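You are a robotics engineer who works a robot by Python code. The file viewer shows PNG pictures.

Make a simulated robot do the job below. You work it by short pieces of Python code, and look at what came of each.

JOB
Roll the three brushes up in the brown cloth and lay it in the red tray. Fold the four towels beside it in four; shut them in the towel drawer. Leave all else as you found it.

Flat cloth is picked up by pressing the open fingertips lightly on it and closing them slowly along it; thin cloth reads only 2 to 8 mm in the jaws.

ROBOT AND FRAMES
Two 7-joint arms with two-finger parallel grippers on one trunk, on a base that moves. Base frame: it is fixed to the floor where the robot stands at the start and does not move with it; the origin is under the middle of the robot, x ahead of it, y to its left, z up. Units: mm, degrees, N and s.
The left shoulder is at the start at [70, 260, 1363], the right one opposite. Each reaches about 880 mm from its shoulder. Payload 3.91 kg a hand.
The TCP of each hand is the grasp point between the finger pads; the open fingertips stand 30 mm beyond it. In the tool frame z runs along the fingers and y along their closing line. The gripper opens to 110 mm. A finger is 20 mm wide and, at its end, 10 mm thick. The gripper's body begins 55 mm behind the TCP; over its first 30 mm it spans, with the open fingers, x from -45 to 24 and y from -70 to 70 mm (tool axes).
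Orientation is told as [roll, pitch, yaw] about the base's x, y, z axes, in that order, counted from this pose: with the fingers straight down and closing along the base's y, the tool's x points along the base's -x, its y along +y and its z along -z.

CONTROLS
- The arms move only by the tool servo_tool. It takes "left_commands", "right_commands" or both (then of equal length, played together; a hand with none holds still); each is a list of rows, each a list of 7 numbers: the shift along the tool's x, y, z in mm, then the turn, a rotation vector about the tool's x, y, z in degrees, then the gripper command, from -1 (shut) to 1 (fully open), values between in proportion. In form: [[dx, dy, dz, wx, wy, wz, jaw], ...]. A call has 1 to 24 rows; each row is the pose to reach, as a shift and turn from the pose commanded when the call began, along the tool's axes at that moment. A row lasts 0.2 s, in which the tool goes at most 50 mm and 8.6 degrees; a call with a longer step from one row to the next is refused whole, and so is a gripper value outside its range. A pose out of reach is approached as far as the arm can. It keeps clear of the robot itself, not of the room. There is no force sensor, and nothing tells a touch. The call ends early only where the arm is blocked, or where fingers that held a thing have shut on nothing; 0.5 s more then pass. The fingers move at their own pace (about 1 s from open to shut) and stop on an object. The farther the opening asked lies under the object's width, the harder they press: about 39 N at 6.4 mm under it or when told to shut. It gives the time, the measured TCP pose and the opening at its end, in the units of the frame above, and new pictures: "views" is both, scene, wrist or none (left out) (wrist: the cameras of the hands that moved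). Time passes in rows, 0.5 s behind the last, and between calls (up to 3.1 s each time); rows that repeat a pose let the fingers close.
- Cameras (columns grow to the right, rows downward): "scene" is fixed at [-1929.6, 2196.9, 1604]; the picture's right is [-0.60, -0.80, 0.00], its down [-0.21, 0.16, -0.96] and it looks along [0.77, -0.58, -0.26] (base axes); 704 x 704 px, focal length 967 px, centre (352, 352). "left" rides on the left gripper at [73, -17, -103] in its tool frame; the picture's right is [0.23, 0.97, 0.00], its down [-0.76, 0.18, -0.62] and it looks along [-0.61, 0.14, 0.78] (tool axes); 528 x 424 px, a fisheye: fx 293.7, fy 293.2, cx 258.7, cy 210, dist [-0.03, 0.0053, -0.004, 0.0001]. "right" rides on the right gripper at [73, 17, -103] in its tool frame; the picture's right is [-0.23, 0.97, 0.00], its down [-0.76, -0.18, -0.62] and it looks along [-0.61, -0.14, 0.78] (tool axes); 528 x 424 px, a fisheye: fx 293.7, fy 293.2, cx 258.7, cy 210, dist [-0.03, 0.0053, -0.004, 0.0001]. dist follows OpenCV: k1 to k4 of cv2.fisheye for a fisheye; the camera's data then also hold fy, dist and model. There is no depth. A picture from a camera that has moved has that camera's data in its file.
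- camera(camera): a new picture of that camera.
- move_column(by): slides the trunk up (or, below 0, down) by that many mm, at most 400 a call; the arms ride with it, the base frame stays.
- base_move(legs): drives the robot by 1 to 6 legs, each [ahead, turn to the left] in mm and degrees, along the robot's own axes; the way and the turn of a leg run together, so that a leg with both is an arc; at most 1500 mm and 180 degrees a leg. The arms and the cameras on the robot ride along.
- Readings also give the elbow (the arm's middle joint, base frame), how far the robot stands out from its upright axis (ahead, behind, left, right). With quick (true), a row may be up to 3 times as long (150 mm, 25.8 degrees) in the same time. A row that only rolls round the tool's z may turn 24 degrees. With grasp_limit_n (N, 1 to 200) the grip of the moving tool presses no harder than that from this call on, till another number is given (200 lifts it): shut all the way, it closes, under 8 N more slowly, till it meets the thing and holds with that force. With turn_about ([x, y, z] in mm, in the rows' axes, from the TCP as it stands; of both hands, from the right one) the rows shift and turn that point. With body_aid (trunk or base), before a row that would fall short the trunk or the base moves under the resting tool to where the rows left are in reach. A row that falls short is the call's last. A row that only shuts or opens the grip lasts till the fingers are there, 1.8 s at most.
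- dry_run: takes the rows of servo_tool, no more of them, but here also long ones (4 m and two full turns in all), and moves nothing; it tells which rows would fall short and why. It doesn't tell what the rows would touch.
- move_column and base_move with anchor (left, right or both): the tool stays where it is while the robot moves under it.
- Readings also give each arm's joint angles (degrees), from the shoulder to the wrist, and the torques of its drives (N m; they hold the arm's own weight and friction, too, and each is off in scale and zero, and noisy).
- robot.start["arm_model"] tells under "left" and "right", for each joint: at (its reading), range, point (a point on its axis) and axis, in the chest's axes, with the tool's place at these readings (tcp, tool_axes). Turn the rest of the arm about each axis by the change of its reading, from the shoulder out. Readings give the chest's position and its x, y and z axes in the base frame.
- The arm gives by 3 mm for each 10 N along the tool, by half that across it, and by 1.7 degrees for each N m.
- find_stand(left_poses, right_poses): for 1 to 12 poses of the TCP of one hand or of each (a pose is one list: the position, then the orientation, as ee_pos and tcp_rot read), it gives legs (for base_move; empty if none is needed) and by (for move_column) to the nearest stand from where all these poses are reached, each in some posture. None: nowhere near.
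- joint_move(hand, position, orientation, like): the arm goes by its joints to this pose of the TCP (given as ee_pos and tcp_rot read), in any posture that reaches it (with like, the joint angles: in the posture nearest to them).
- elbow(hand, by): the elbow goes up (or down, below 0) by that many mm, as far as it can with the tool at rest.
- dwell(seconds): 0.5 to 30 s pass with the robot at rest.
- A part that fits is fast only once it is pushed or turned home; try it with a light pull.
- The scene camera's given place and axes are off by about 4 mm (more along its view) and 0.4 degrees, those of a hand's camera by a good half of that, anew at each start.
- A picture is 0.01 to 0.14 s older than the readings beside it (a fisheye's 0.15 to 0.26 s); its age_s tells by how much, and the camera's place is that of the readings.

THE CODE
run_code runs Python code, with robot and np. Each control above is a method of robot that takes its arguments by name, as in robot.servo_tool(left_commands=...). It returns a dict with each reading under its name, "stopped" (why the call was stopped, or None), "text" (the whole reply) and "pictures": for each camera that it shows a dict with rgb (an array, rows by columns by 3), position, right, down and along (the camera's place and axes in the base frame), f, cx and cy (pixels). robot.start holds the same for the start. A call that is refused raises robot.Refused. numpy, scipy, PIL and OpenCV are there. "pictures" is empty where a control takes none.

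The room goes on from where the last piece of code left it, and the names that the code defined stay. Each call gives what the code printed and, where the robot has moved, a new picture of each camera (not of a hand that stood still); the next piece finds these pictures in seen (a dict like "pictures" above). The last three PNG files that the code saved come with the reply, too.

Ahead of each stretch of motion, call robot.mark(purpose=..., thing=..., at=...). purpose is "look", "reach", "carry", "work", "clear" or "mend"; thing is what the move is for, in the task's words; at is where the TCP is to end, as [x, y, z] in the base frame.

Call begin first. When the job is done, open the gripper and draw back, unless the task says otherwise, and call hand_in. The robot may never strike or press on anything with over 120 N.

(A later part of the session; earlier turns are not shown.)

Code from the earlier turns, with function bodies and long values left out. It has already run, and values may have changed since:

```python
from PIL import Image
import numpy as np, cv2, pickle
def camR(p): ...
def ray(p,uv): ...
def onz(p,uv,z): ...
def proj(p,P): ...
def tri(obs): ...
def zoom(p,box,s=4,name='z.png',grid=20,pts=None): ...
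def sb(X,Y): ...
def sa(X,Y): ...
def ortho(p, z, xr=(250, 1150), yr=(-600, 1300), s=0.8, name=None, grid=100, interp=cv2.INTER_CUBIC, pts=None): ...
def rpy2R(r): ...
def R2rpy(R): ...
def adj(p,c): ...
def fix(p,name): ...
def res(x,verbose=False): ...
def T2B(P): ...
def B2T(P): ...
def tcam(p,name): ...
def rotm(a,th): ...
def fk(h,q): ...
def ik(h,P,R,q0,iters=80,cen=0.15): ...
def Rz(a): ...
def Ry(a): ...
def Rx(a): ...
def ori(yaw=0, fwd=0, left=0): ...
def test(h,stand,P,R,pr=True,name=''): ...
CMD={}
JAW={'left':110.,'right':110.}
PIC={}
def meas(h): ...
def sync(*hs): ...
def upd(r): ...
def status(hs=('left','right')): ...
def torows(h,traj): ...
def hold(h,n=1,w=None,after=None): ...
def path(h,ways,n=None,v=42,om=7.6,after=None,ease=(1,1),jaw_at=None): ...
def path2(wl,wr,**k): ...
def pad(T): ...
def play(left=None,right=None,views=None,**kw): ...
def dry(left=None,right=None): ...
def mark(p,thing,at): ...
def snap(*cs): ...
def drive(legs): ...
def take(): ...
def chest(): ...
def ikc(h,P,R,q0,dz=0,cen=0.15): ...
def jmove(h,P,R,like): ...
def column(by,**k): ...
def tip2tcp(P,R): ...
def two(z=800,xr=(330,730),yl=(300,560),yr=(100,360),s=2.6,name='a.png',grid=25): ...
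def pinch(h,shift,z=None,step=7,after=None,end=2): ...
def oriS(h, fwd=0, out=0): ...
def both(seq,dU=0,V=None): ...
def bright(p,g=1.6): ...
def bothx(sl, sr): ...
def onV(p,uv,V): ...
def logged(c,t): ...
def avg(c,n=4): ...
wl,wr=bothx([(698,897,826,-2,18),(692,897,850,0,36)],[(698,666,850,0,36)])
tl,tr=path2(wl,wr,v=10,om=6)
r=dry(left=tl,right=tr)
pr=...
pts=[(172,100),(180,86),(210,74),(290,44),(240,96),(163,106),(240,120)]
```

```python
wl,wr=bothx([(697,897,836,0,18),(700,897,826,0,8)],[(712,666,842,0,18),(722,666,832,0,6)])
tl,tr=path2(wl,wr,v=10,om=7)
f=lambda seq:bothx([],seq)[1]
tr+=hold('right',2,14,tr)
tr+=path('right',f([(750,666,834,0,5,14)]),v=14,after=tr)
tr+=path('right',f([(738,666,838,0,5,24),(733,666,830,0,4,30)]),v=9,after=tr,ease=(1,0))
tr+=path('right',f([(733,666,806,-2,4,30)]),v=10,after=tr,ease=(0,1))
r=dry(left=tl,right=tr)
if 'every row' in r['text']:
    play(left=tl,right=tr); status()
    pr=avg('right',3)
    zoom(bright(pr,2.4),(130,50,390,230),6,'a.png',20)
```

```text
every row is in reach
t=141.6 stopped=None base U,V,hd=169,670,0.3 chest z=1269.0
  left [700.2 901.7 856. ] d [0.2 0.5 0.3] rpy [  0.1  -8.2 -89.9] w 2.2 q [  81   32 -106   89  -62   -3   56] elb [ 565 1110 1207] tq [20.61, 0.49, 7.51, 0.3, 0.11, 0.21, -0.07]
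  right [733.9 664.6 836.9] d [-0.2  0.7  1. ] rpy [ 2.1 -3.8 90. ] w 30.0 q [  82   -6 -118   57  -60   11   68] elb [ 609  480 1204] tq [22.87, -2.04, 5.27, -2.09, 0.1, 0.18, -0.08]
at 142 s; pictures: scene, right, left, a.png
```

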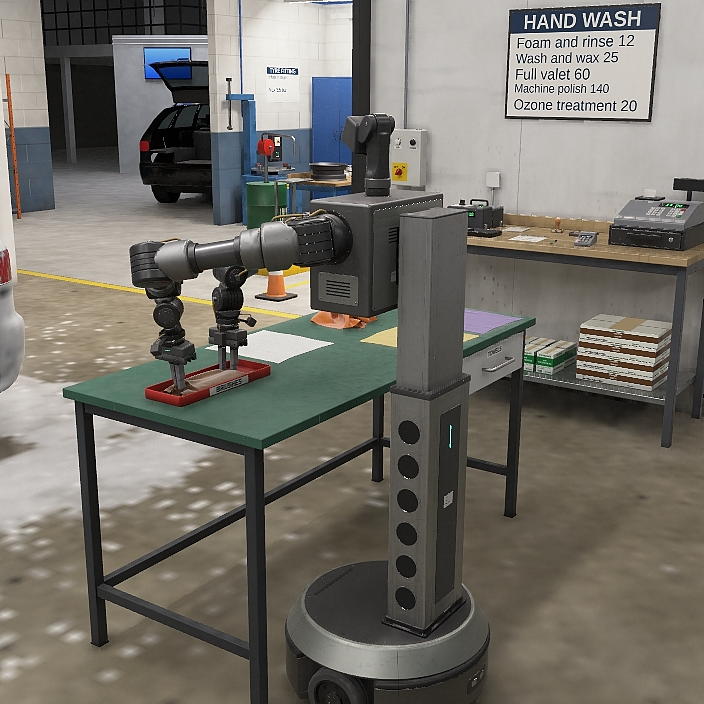

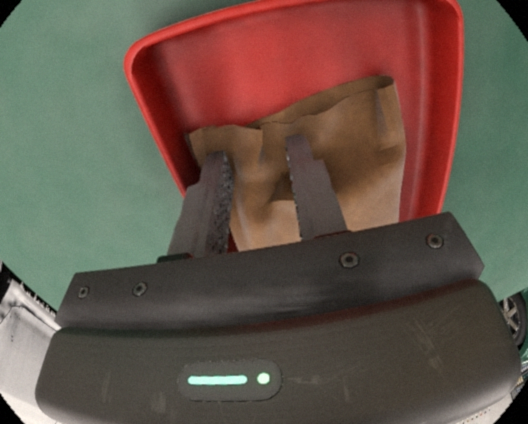

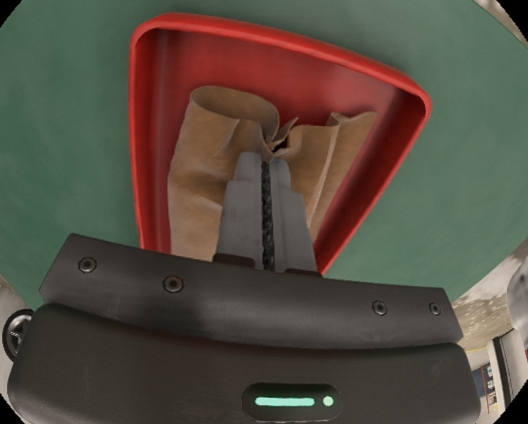

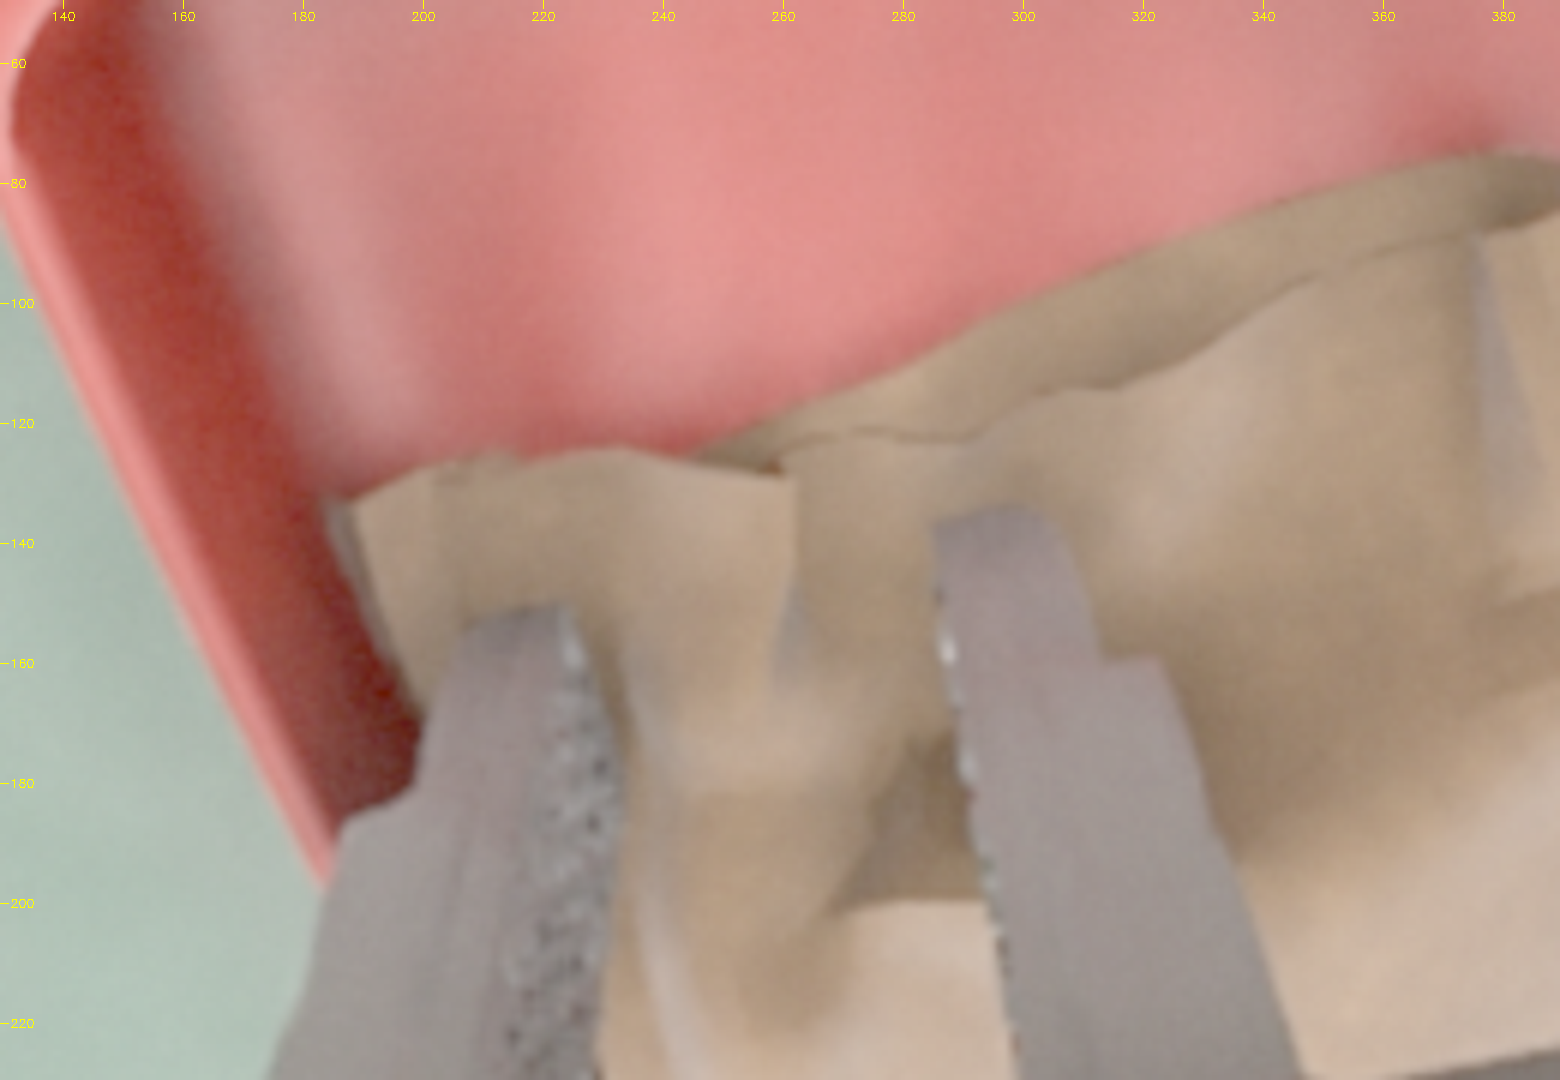

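```python
status()
snap('left','right','scene')
from PIL import Image
for c in ['left','right']:
    im=Image.fromarray(PIC[c]['rgb']).resize((1056,848),Image.LANCZOS); im.save(f'/tmp/{c}_now.png')
```

```text
t=141.6 stopped=None base U,V,hd=169,670,0.3 chest z=1269.0
  left [700.2 901.7 856. ] d [0.2 0.5 0.3] rpy [  0.1  -8.2 -89.9] w 2.2 q [  81   32 -106   89  -62   -3   56] elb [ 565 1110 1207] tq [20.61, 0.49, 7.51, 0.3, 0.11, 0.21, -0.07]
  right [733.9 664.6 836.9] d [-0.2  0.7  1. ] rpy [ 2.1 -3.8 90. ] w 30.0 q [  82   -6 -118   57  -60   11   68] elb [ 609  480 1204] tq [22.87, -2.04, 5.27, -2.09, 0.1, 0.18, -0.08]
at 142 s; pictures: left_now.png, right_now.png
```

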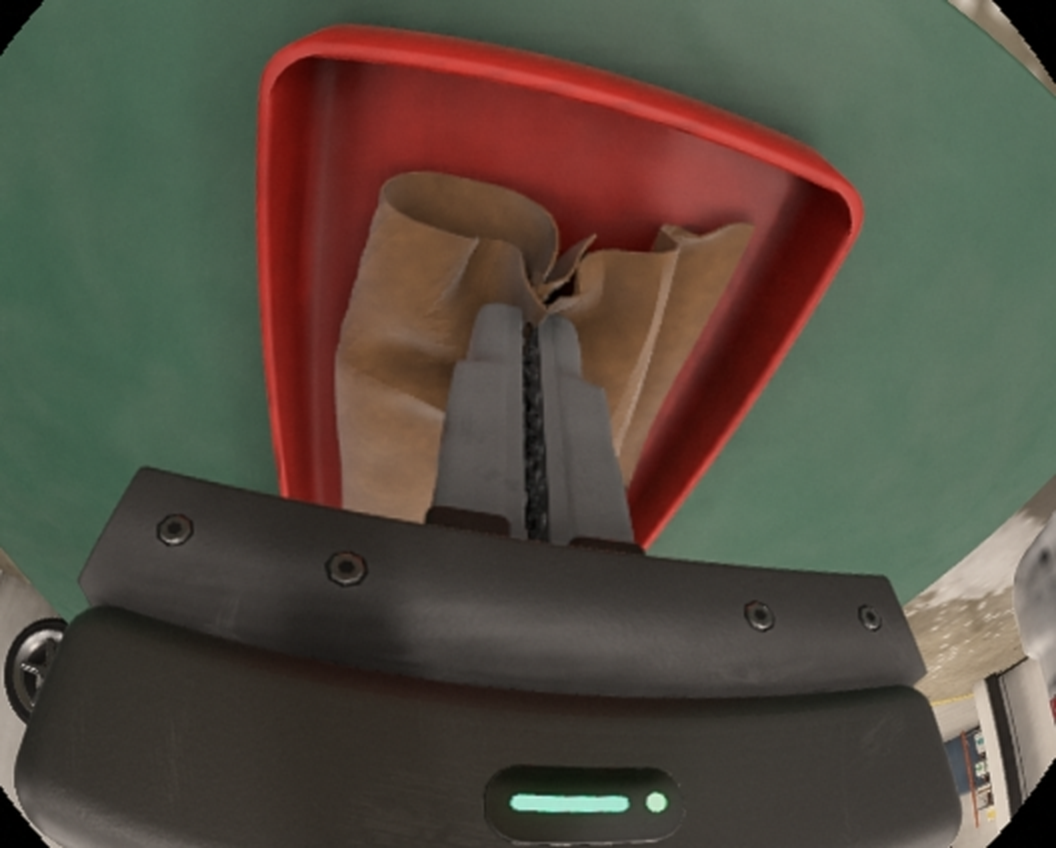

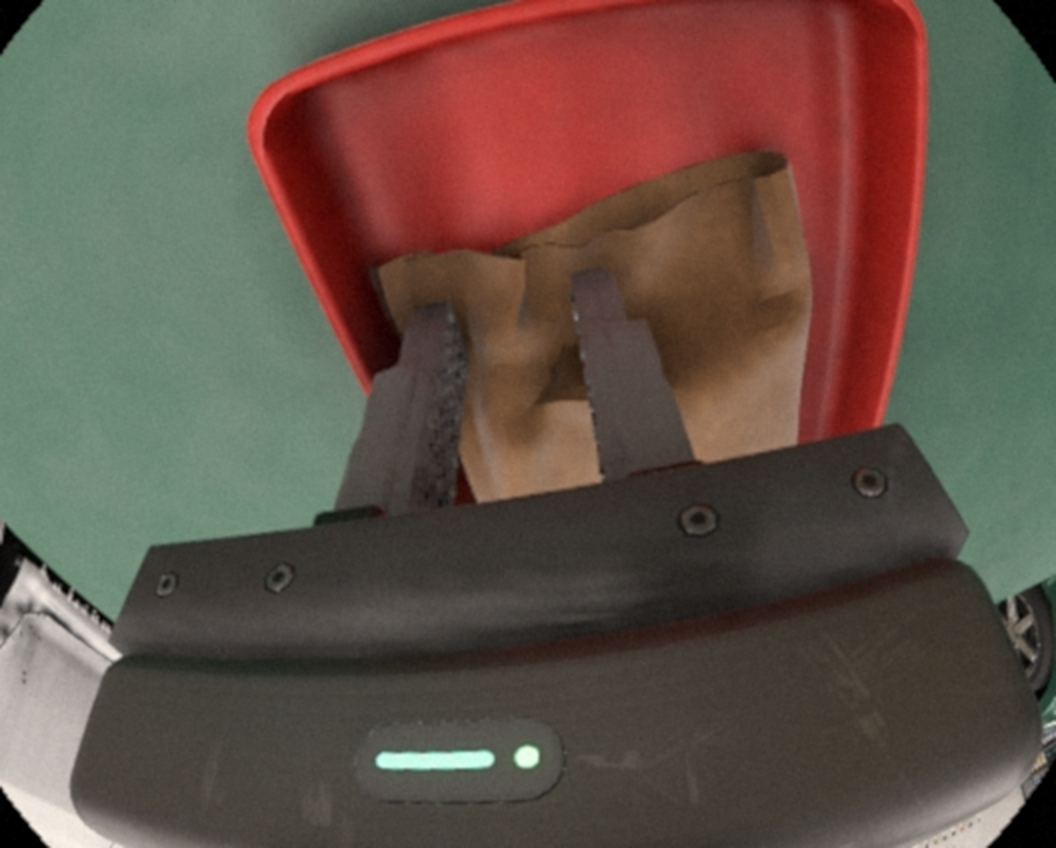

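```python
print(CMD['right'][0], JAW)
mark('mend','brown cloth roll',[715,664,860])
tr=pinch('right',[-12,0,0],z=834.5,step=5,end=3)
play(right=tr)
status()
snap('right')
Image.fromarray(PIC['right']['rgb']).resize((1056,848),Image.LANCZOS).save('/tmp/right_now.png')
```

```text
[734.  663.9 835.9] {'left': 0.0, 'right': 30.0}
t=143.1 stopped=None base U,V,hd=169,670,0.3 chest z=1268.9
  left [700.1 901.6 856. ] d [0.1 0.5 0.3] rpy [  0.1  -8.2 -89.9] w 2.2 q [  81   32 -106   89  -62   -3   56] elb [ 565 1110 1207] tq [21.1, 1.56, 7.59, -0.05, 0.05, 0.19, -0.11]
  right [723.1 664.9 836.5] d [1. 1. 2.] rpy [ 1.7 -4.1 89.9] w 3.0 q [  82   -4 -117   62  -60    8   70] elb [ 610  469 1204] tq [20.41, -2.16, 5.01, -1.59, -0.1, 0.28, 0.02]
at 143 s; pictures: scene, right, right_now.png
```

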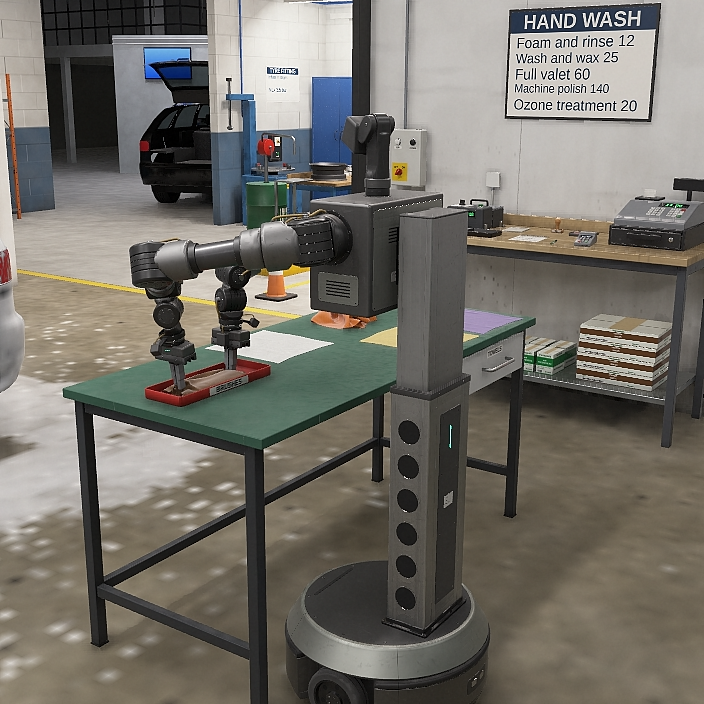

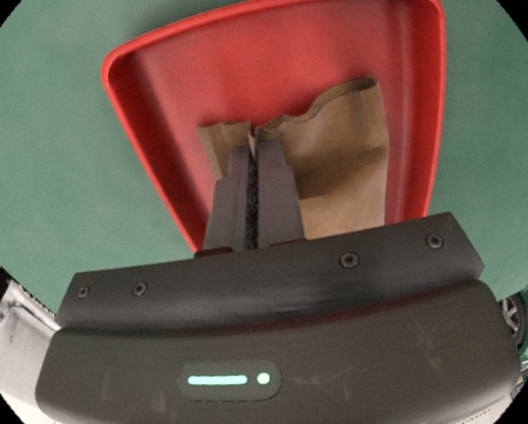

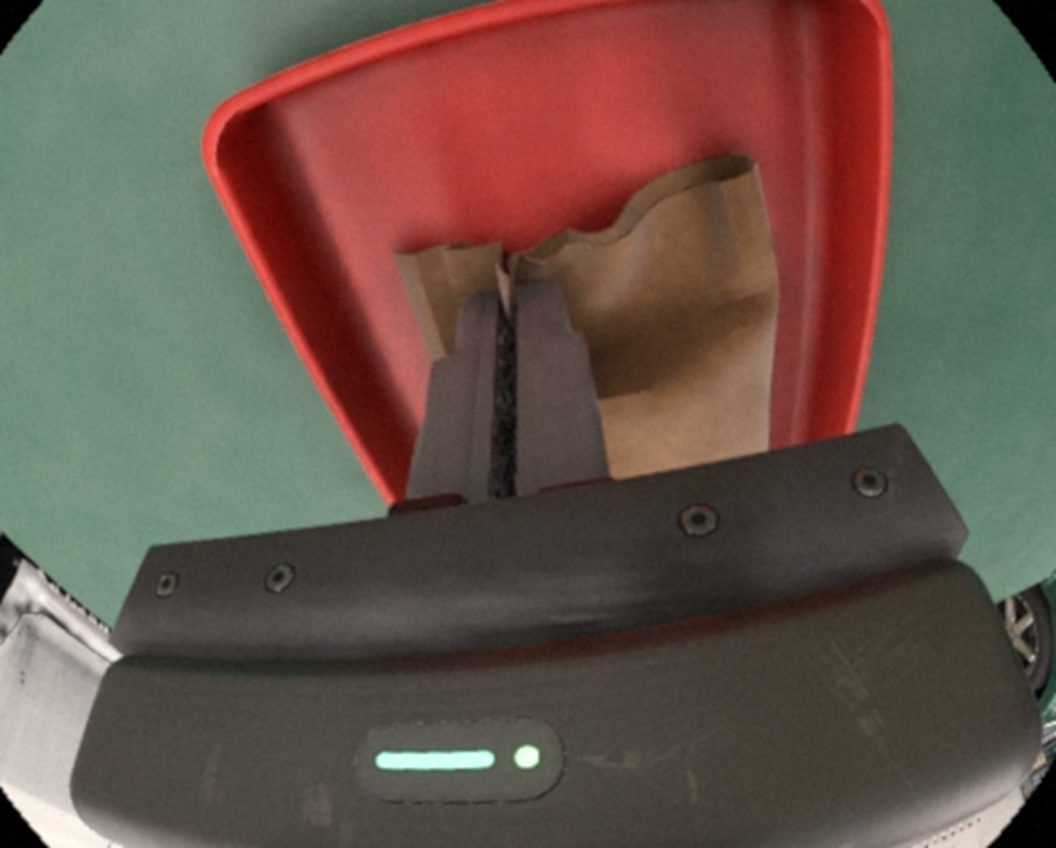

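```python
wl,wr=bothx([(708,897,836,0,24)],[(714,666,836,0,30)])
tl,tr=path2(wl,wr,v=12,om=6)
r=dry(left=tl,right=tr); print(r['text'][:300] if isinstance(r,dict) else r)
mark('work','brown cloth roll',wr[-1][0])
play(left=tl,right=tr)
status()
snap('left','right')
for c in ['left','right']:
    Image.fromarray(PIC[c]['rgb']).resize((1056,848),Image.LANCZOS).save(f'/tmp/{c}_now.png')
```

```text
every row is in reach
every row is in reach
t=144.8 stopped=None base U,V,hd=169,670,0.3 chest z=1268.9
  left [708.2 909.7 864. ] d [0.2 0.5 0.6] rpy [ -0.  -24.2 -89.9] w 2.2 q [  77   40 -101   87  -53    8   46] elb [ 533 1155 1194] tq [19.95, 2.32, 7.63, 0.63, 0.44, 0.28, -0.09]
  right [713.6 652.  862.7] d [-0.4  1.   0.7] rpy [  0.  -29.9  90.1] w 3.0 q [  78   17 -106   82  -42    4   64] elb [ 602  332 1183] tq [22.51, -1.23, 8.91, -0.08, 0.97, 0.28, 0.0]
at 145 s; pictures: scene, right, left, left_now.png, right_now.png
```

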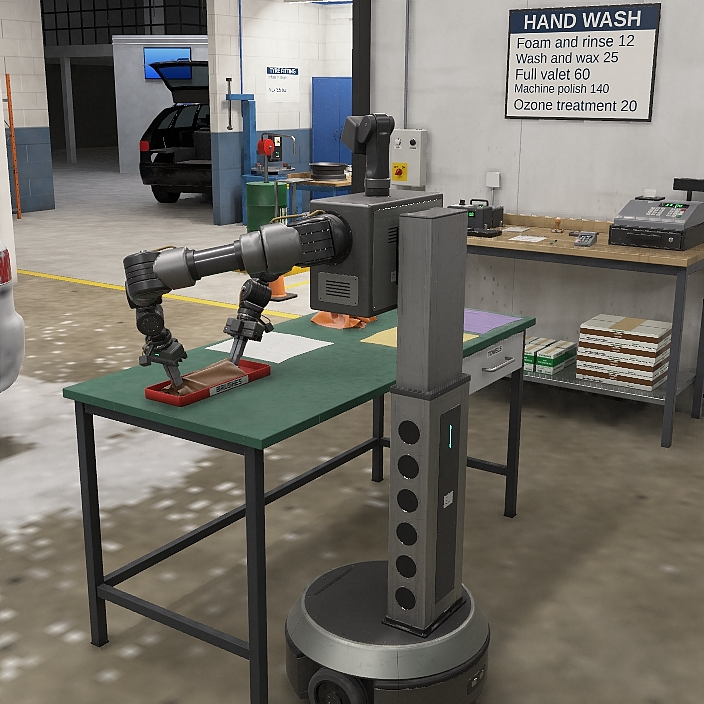

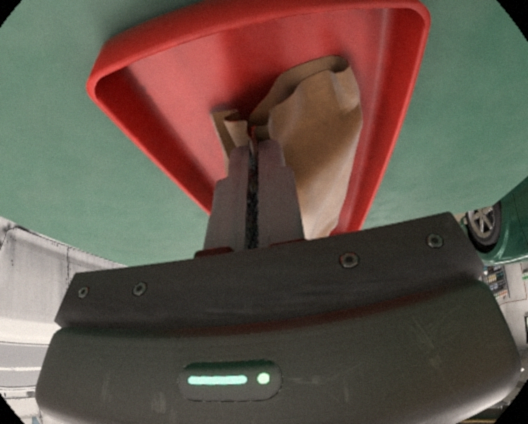

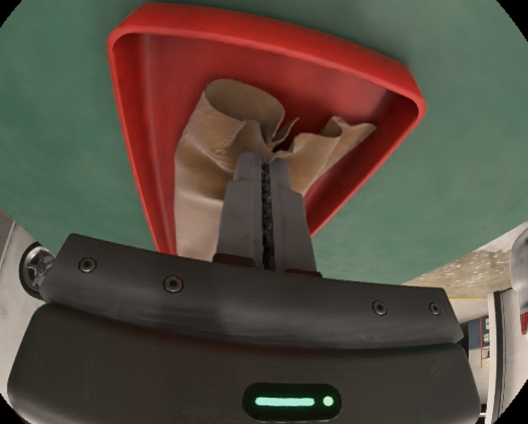

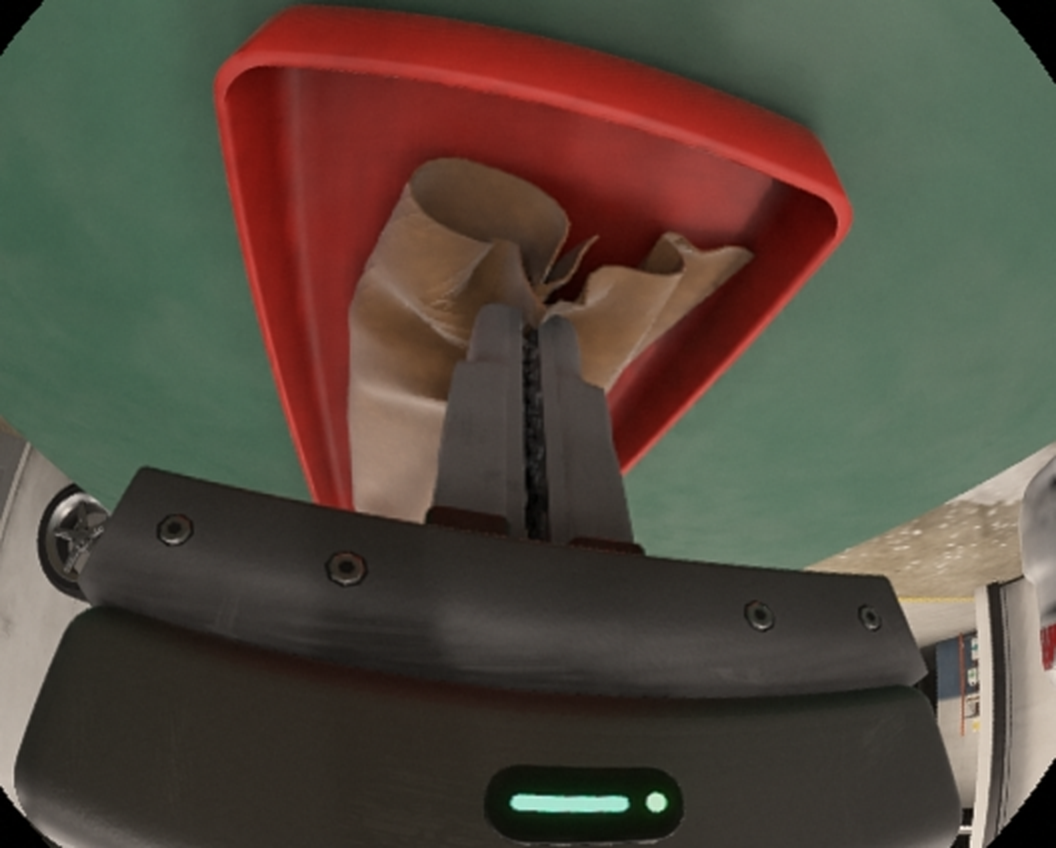

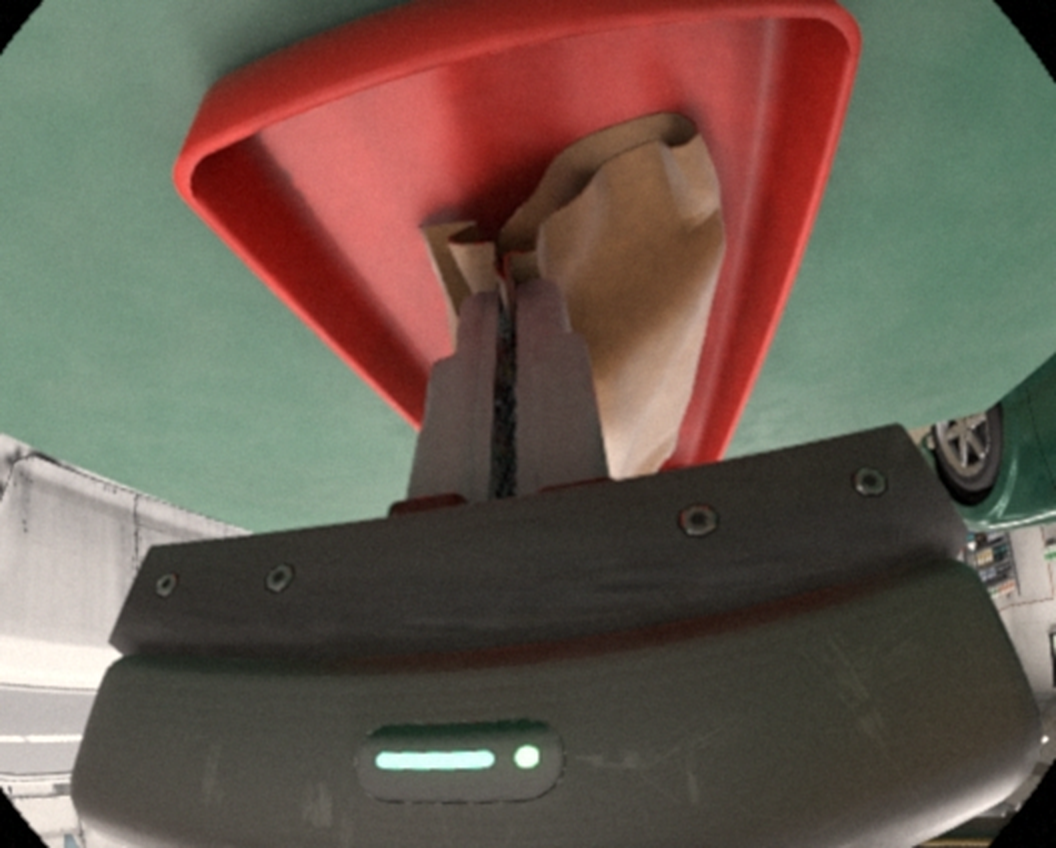

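```python
pr=avg('right',10); pl=avg('left',6)
print(type(pr))
zoom(bright(pr,1.6) ,(190,40,380,180),s=6,name='/tmp/zr.png')
zoom(bright(pl,1.4),(170,60,390,200),s=5,name='/tmp/zl.png')
```

```text
<class 'dict'>
at 145 s; pictures: zr.png, zl.png
```

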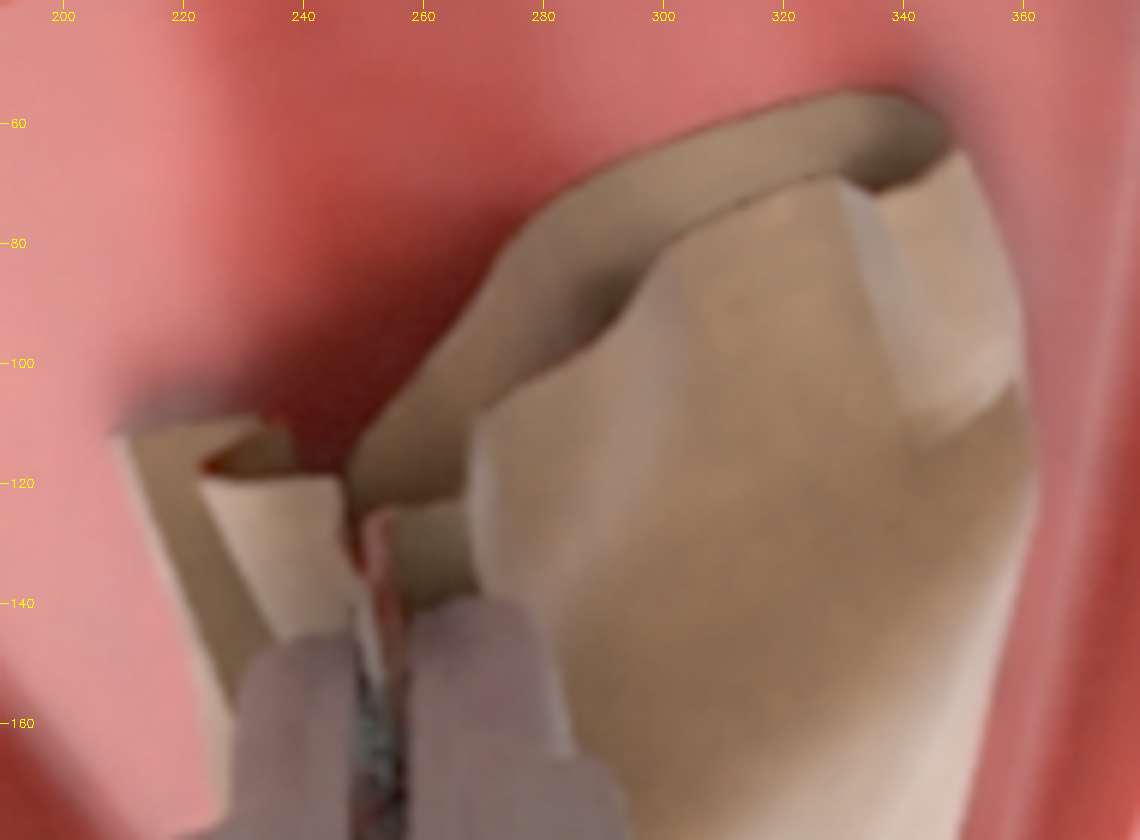

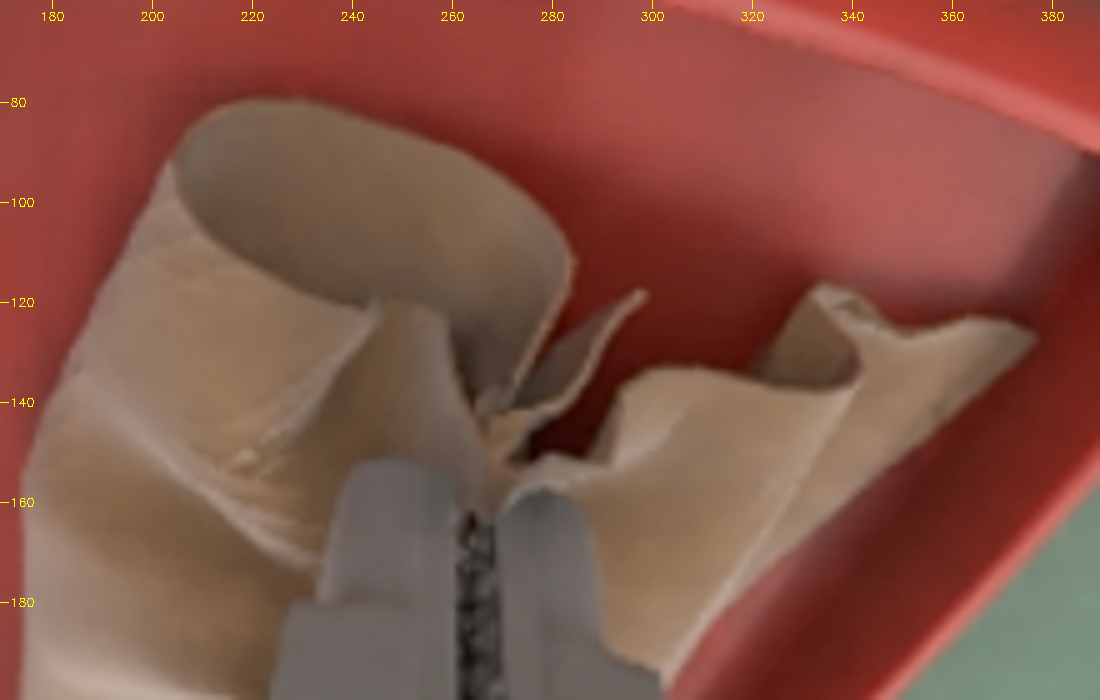

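```python
wl,wr=bothx([(712,898,862,4,24),(726,899,880,8,24)],[(716,665,866,4,28),(728,664,888,8,26)])
tl,tr=path2(wl,wr,v=12,om=6)
r=dry(left=tl,right=tr)
mark('work','brown cloth roll',wr[-1][0])
play(left=tl,right=tr)
status()
snap('left','right','scene')
for c in ['left','right']:
    Image.fromarray(PIC[c]['rgb']).resize((1056,848),Image.LANCZOS).save(f'/tmp/{c}_now.png')
zoom(avg('scene',6),(130,320,290,420),s=7,name='/tmp/zs.png')
```

```text
every row is in reach
t=146.9 stopped=None base U,V,hd=169,670,0.3 chest z=1269.3
  left [722.5 911.6 907.3] d [0.3 0.4 0.2] rpy [  8.6 -23.9 -93.4] w 2.2 q [  81   44 -100   94  -51    3   47] elb [ 524 1173 1218] tq [20.27, 1.61, 8.6, -0.13, 0.37, 0.28, -0.08]
  right [724.3 651.7 914.7] d [ 0.1  0.9 -0. ] rpy [ -8.7 -25.6  94. ] w 3.0 q [  85   17 -106   90  -45   -4   69] elb [ 609  329 1226] tq [23.6, -1.66, 8.62, -0.7, 0.83, 0.06, 0.07]
at 148 s; pictures: scene, right, left, left_now.png, right_now.png, zs.png
```

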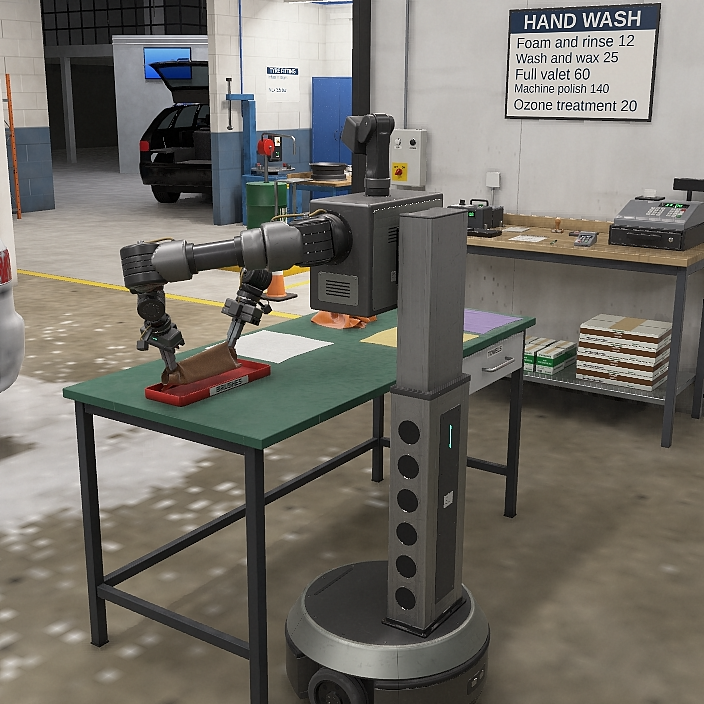

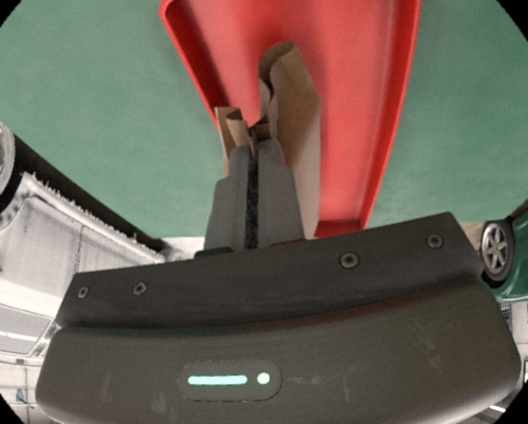

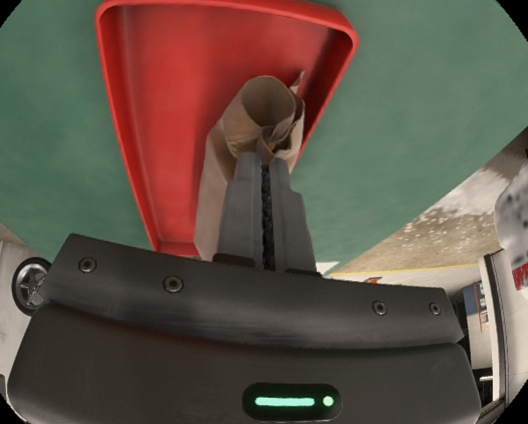

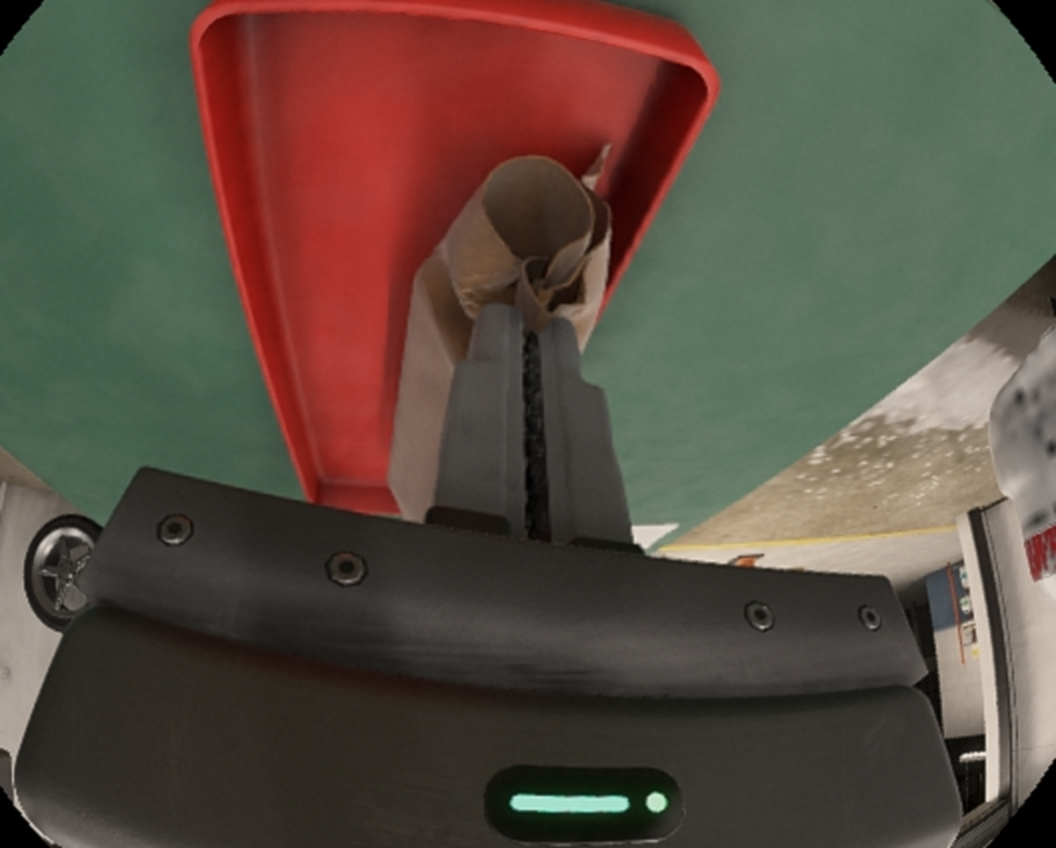

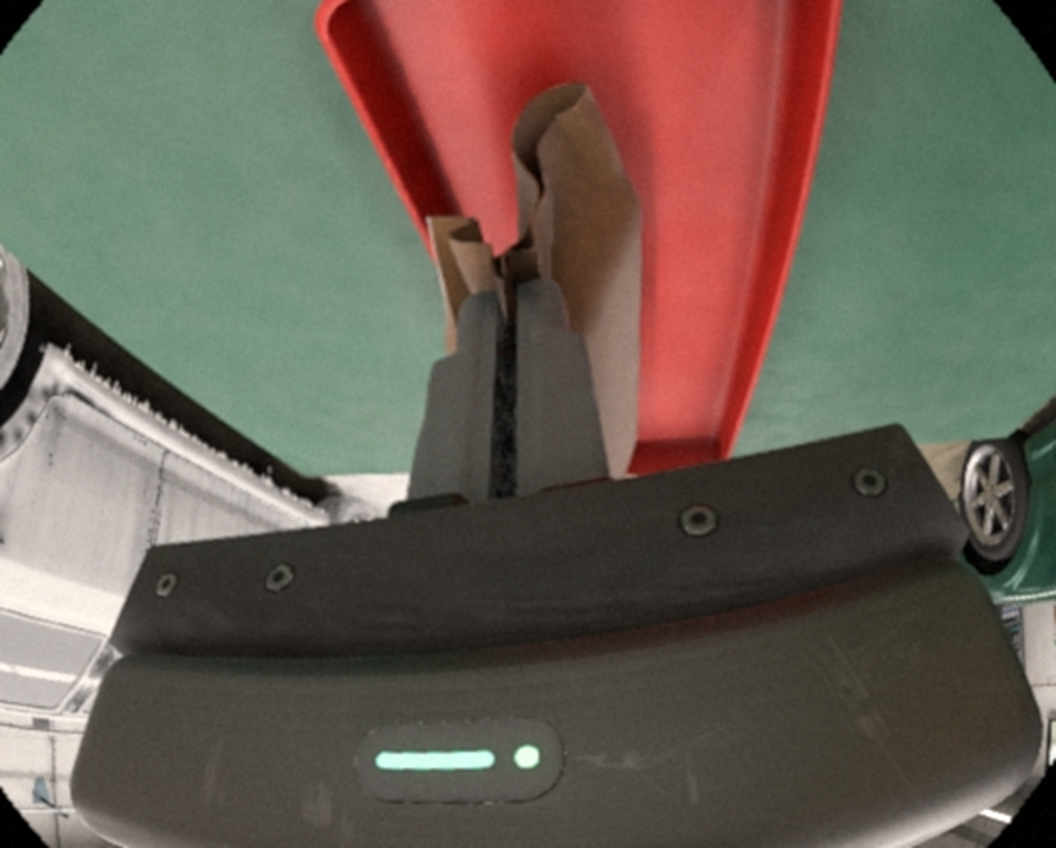

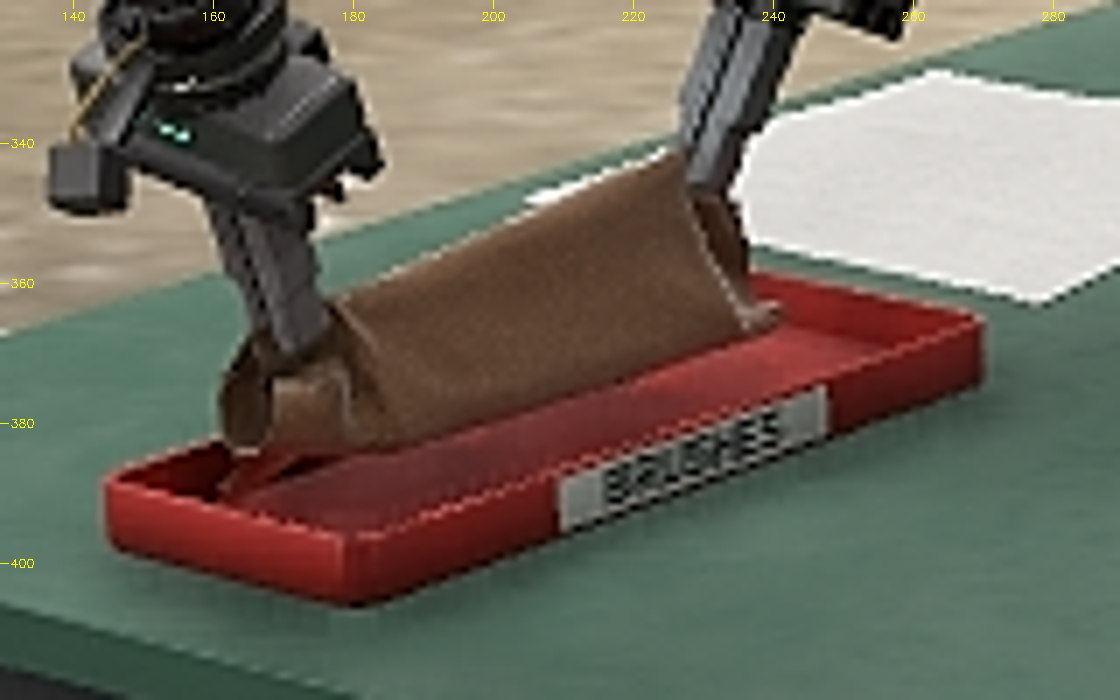

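```python
sl=[(728,899,866,10,22),(716,899,852,14,20),(692,898,834,18,16),(672,897,816,20,14)]
sr=[(730,664,872,10,24),(716,664,857,14,21),(688,665,836,18,16),(664,666,816,20,14)]
wl,wr=bothx(sl,sr)
tl,tr=path2(wl,wr,v=14,om=6)
r=dry(left=tl,right=tr)
assert 'every row' in r['text']
mark('work','brown cloth roll',wr[-1][0])
play(left=tl,right=tr)
status()
snap('left','right','scene')
for c in ['left','right']:
    Image.fromarray(PIC[c]['rgb']).resize((1056,848),Image.LANCZOS).save(f'/tmp/{c}_now.png')
zoom(avg('scene',6),(130,320,290,420),s=7,name='/tmp/zs.png')
```

```text
every row is in reach
t=150.0 stopped=None base U,V,hd=169,670,0.3 chest z=1269.8
  left [662.  904.4 844. ] d [0.  0.1 0.6] rpy [ 20.7 -13.2 -94.9] w 2.2 q [  72   46 -104  110  -43  -30   48] elb [ 504 1182 1174] tq [16.33, 3.23, 6.4, 1.13, 0.46, -0.09, -0.11]
  right [653.6 659.6 844. ] d [-0.5  0.8  0.6] rpy [-20.5 -13.3  95. ] w 3.0 q [  79   10 -114  101  -50  -34   81] elb [ 609  378 1185] tq [19.48, -0.46, 7.03, 0.01, 0.36, -0.16, -0.1]
at 150 s; pictures: scene, right, left, left_now.png, right_now.png, zs.png
```

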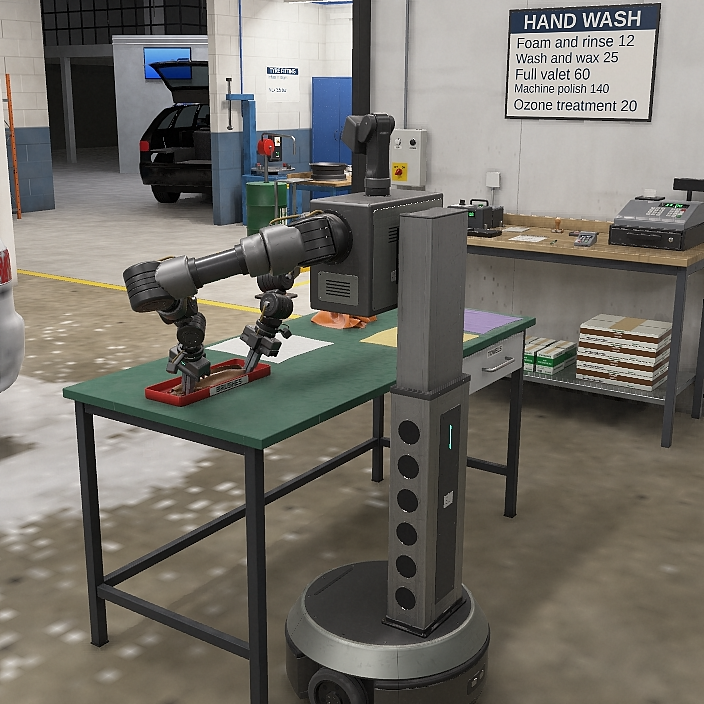

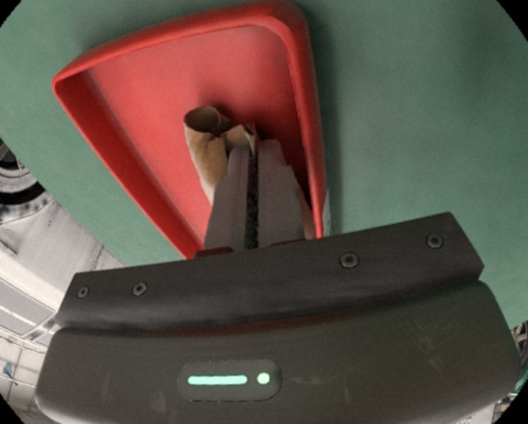

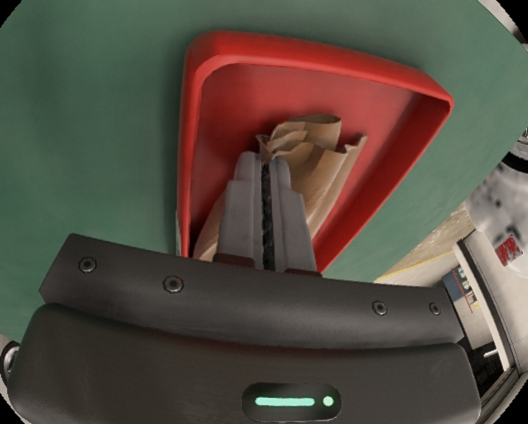

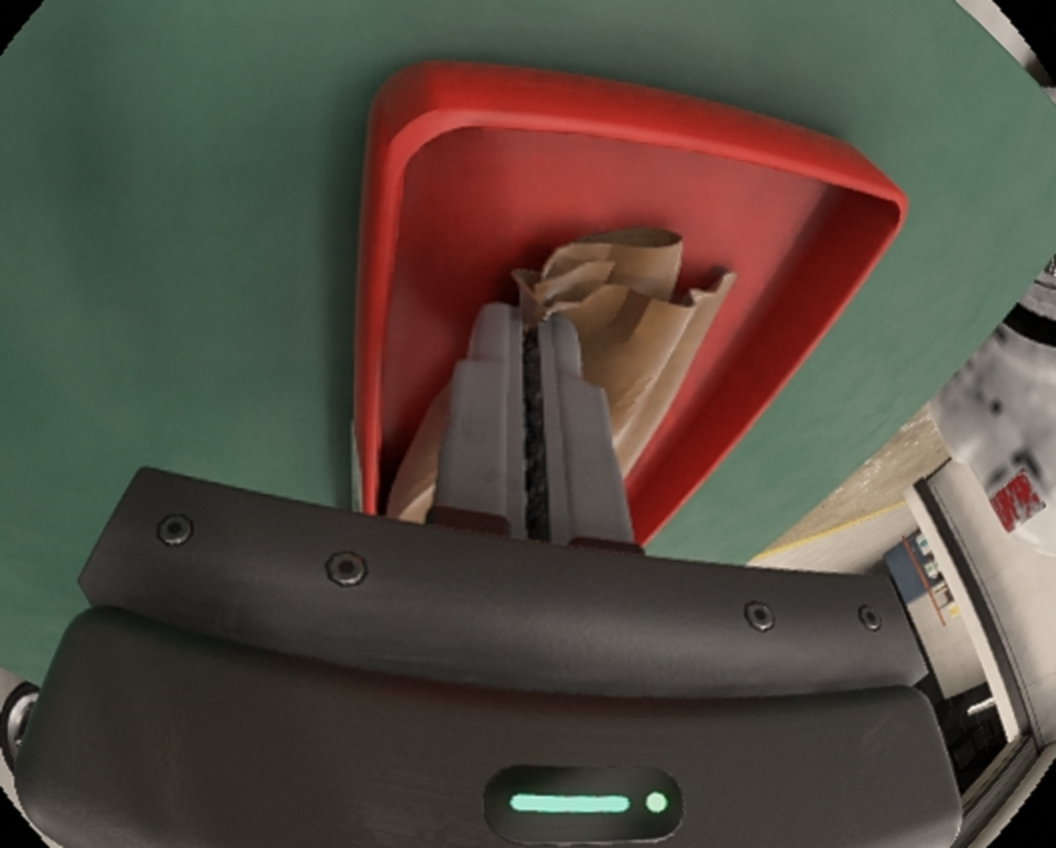

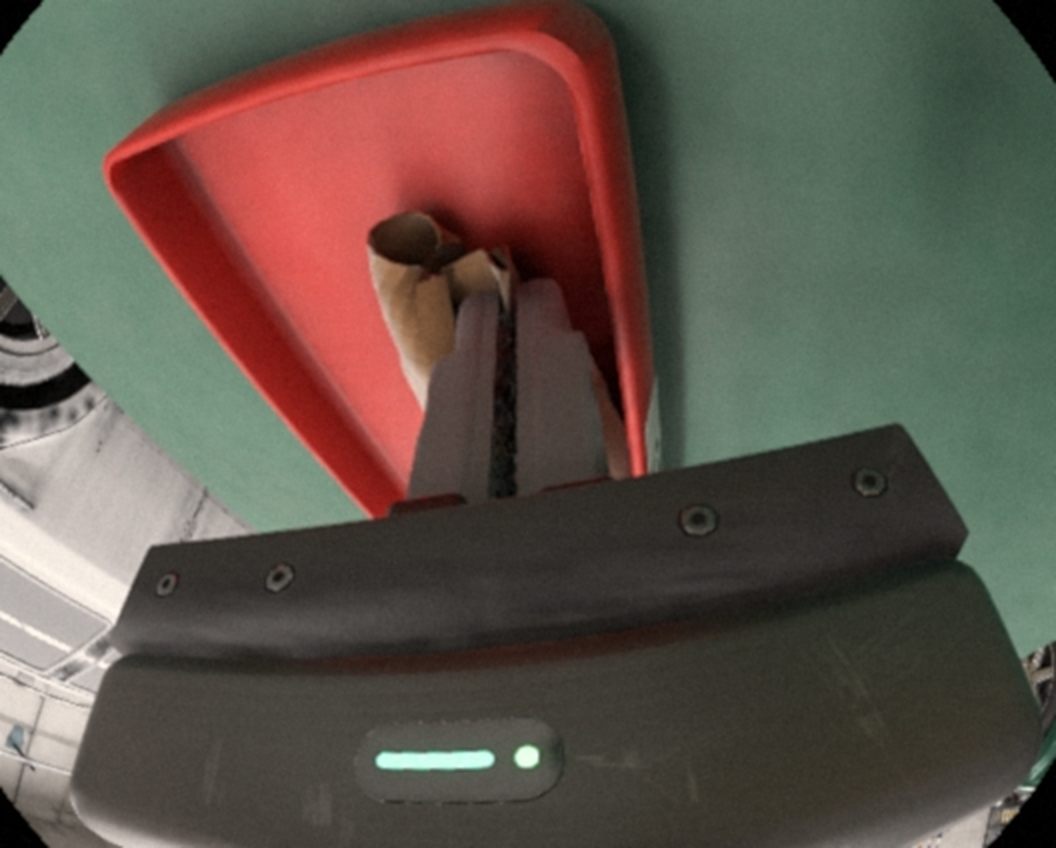

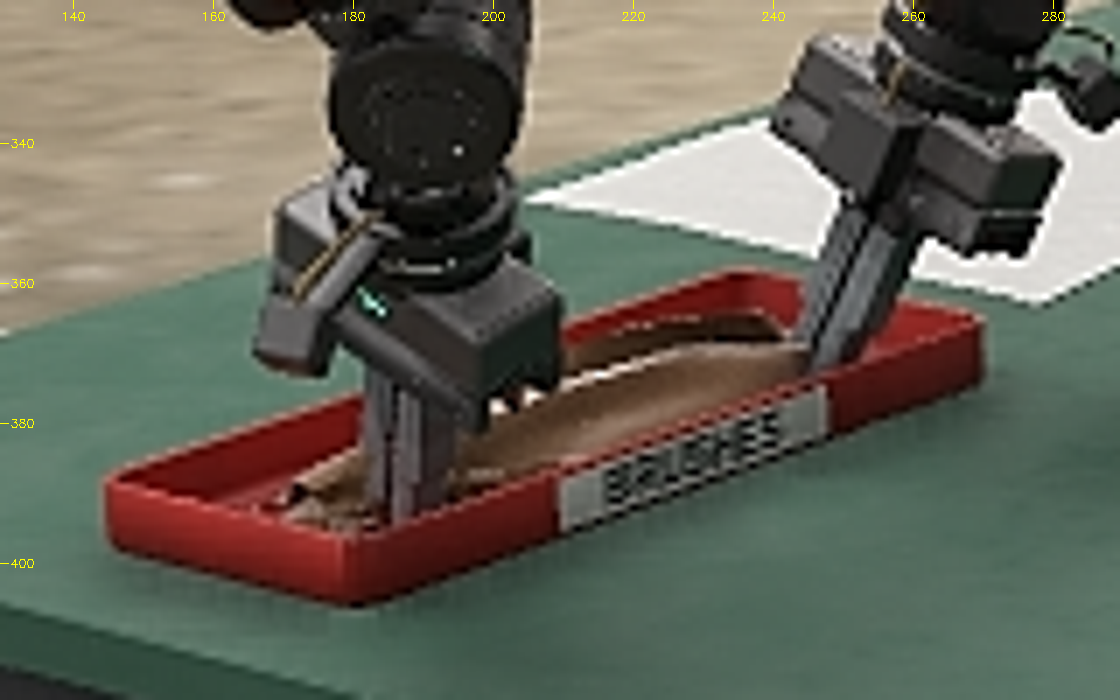

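```python
wl,wr=bothx([(675,897,816,20,14,16)],[(668,666,816,20,14,16)])
tl=[wl[0]]*3; tr=[wr[0]]*3
wl,wr=bothx([(674,903,835,18,14,18),(690,900,900,6,14,26)],[(668,660,835,18,14,18),(690,660,900,6,14,26)])
a,b=path2(wl,wr,after=(tl,tr),v=25)
tl+=a; tr+=b
r=dry(left=tl,right=tr)
assert 'every row' in r['text']
mark('clear','brown cloth roll',wr[-1][0])
play(left=tl,right=tr)
status()
snap('left','right','scene')
for c in ['left','right']:
    Image.fromarray(avg(c,4)['rgb']).resize((1056,848),Image.LANCZOS).save(f'/tmp/{c}_now.png')
zoom(avg('scene',6),(130,320,290,420),s=7,name='/tmp/zs.png')
```

```text
every row is in reach
t=152.5 stopped=None base U,V,hd=169,670,0.3 chest z=1268.7
  left [686.6 907.8 929.5] d [-0.3  0.5  0.6] rpy [  6.2 -14.  -91.5] w 26.3 q [  86   42 -102  104  -62   -5   60] elb [ 535 1163 1242] tq [18.66, 0.76, 8.13, 0.42, 0.4, 0.14, -0.05]
  right [686.6 653.  928.8] d [-0.3  0.3 -0.1] rpy [ -6.2 -13.9  91.6] w 24.1 q [  89   11 -107   95  -59   -7   82] elb [ 618  369 1255] tq [22.92, -1.77, 8.47, -0.84, 0.59, -0.17, 0.02]
at 153 s; pictures: scene, right, left, left_now.png, right_now.png, zs.png
```

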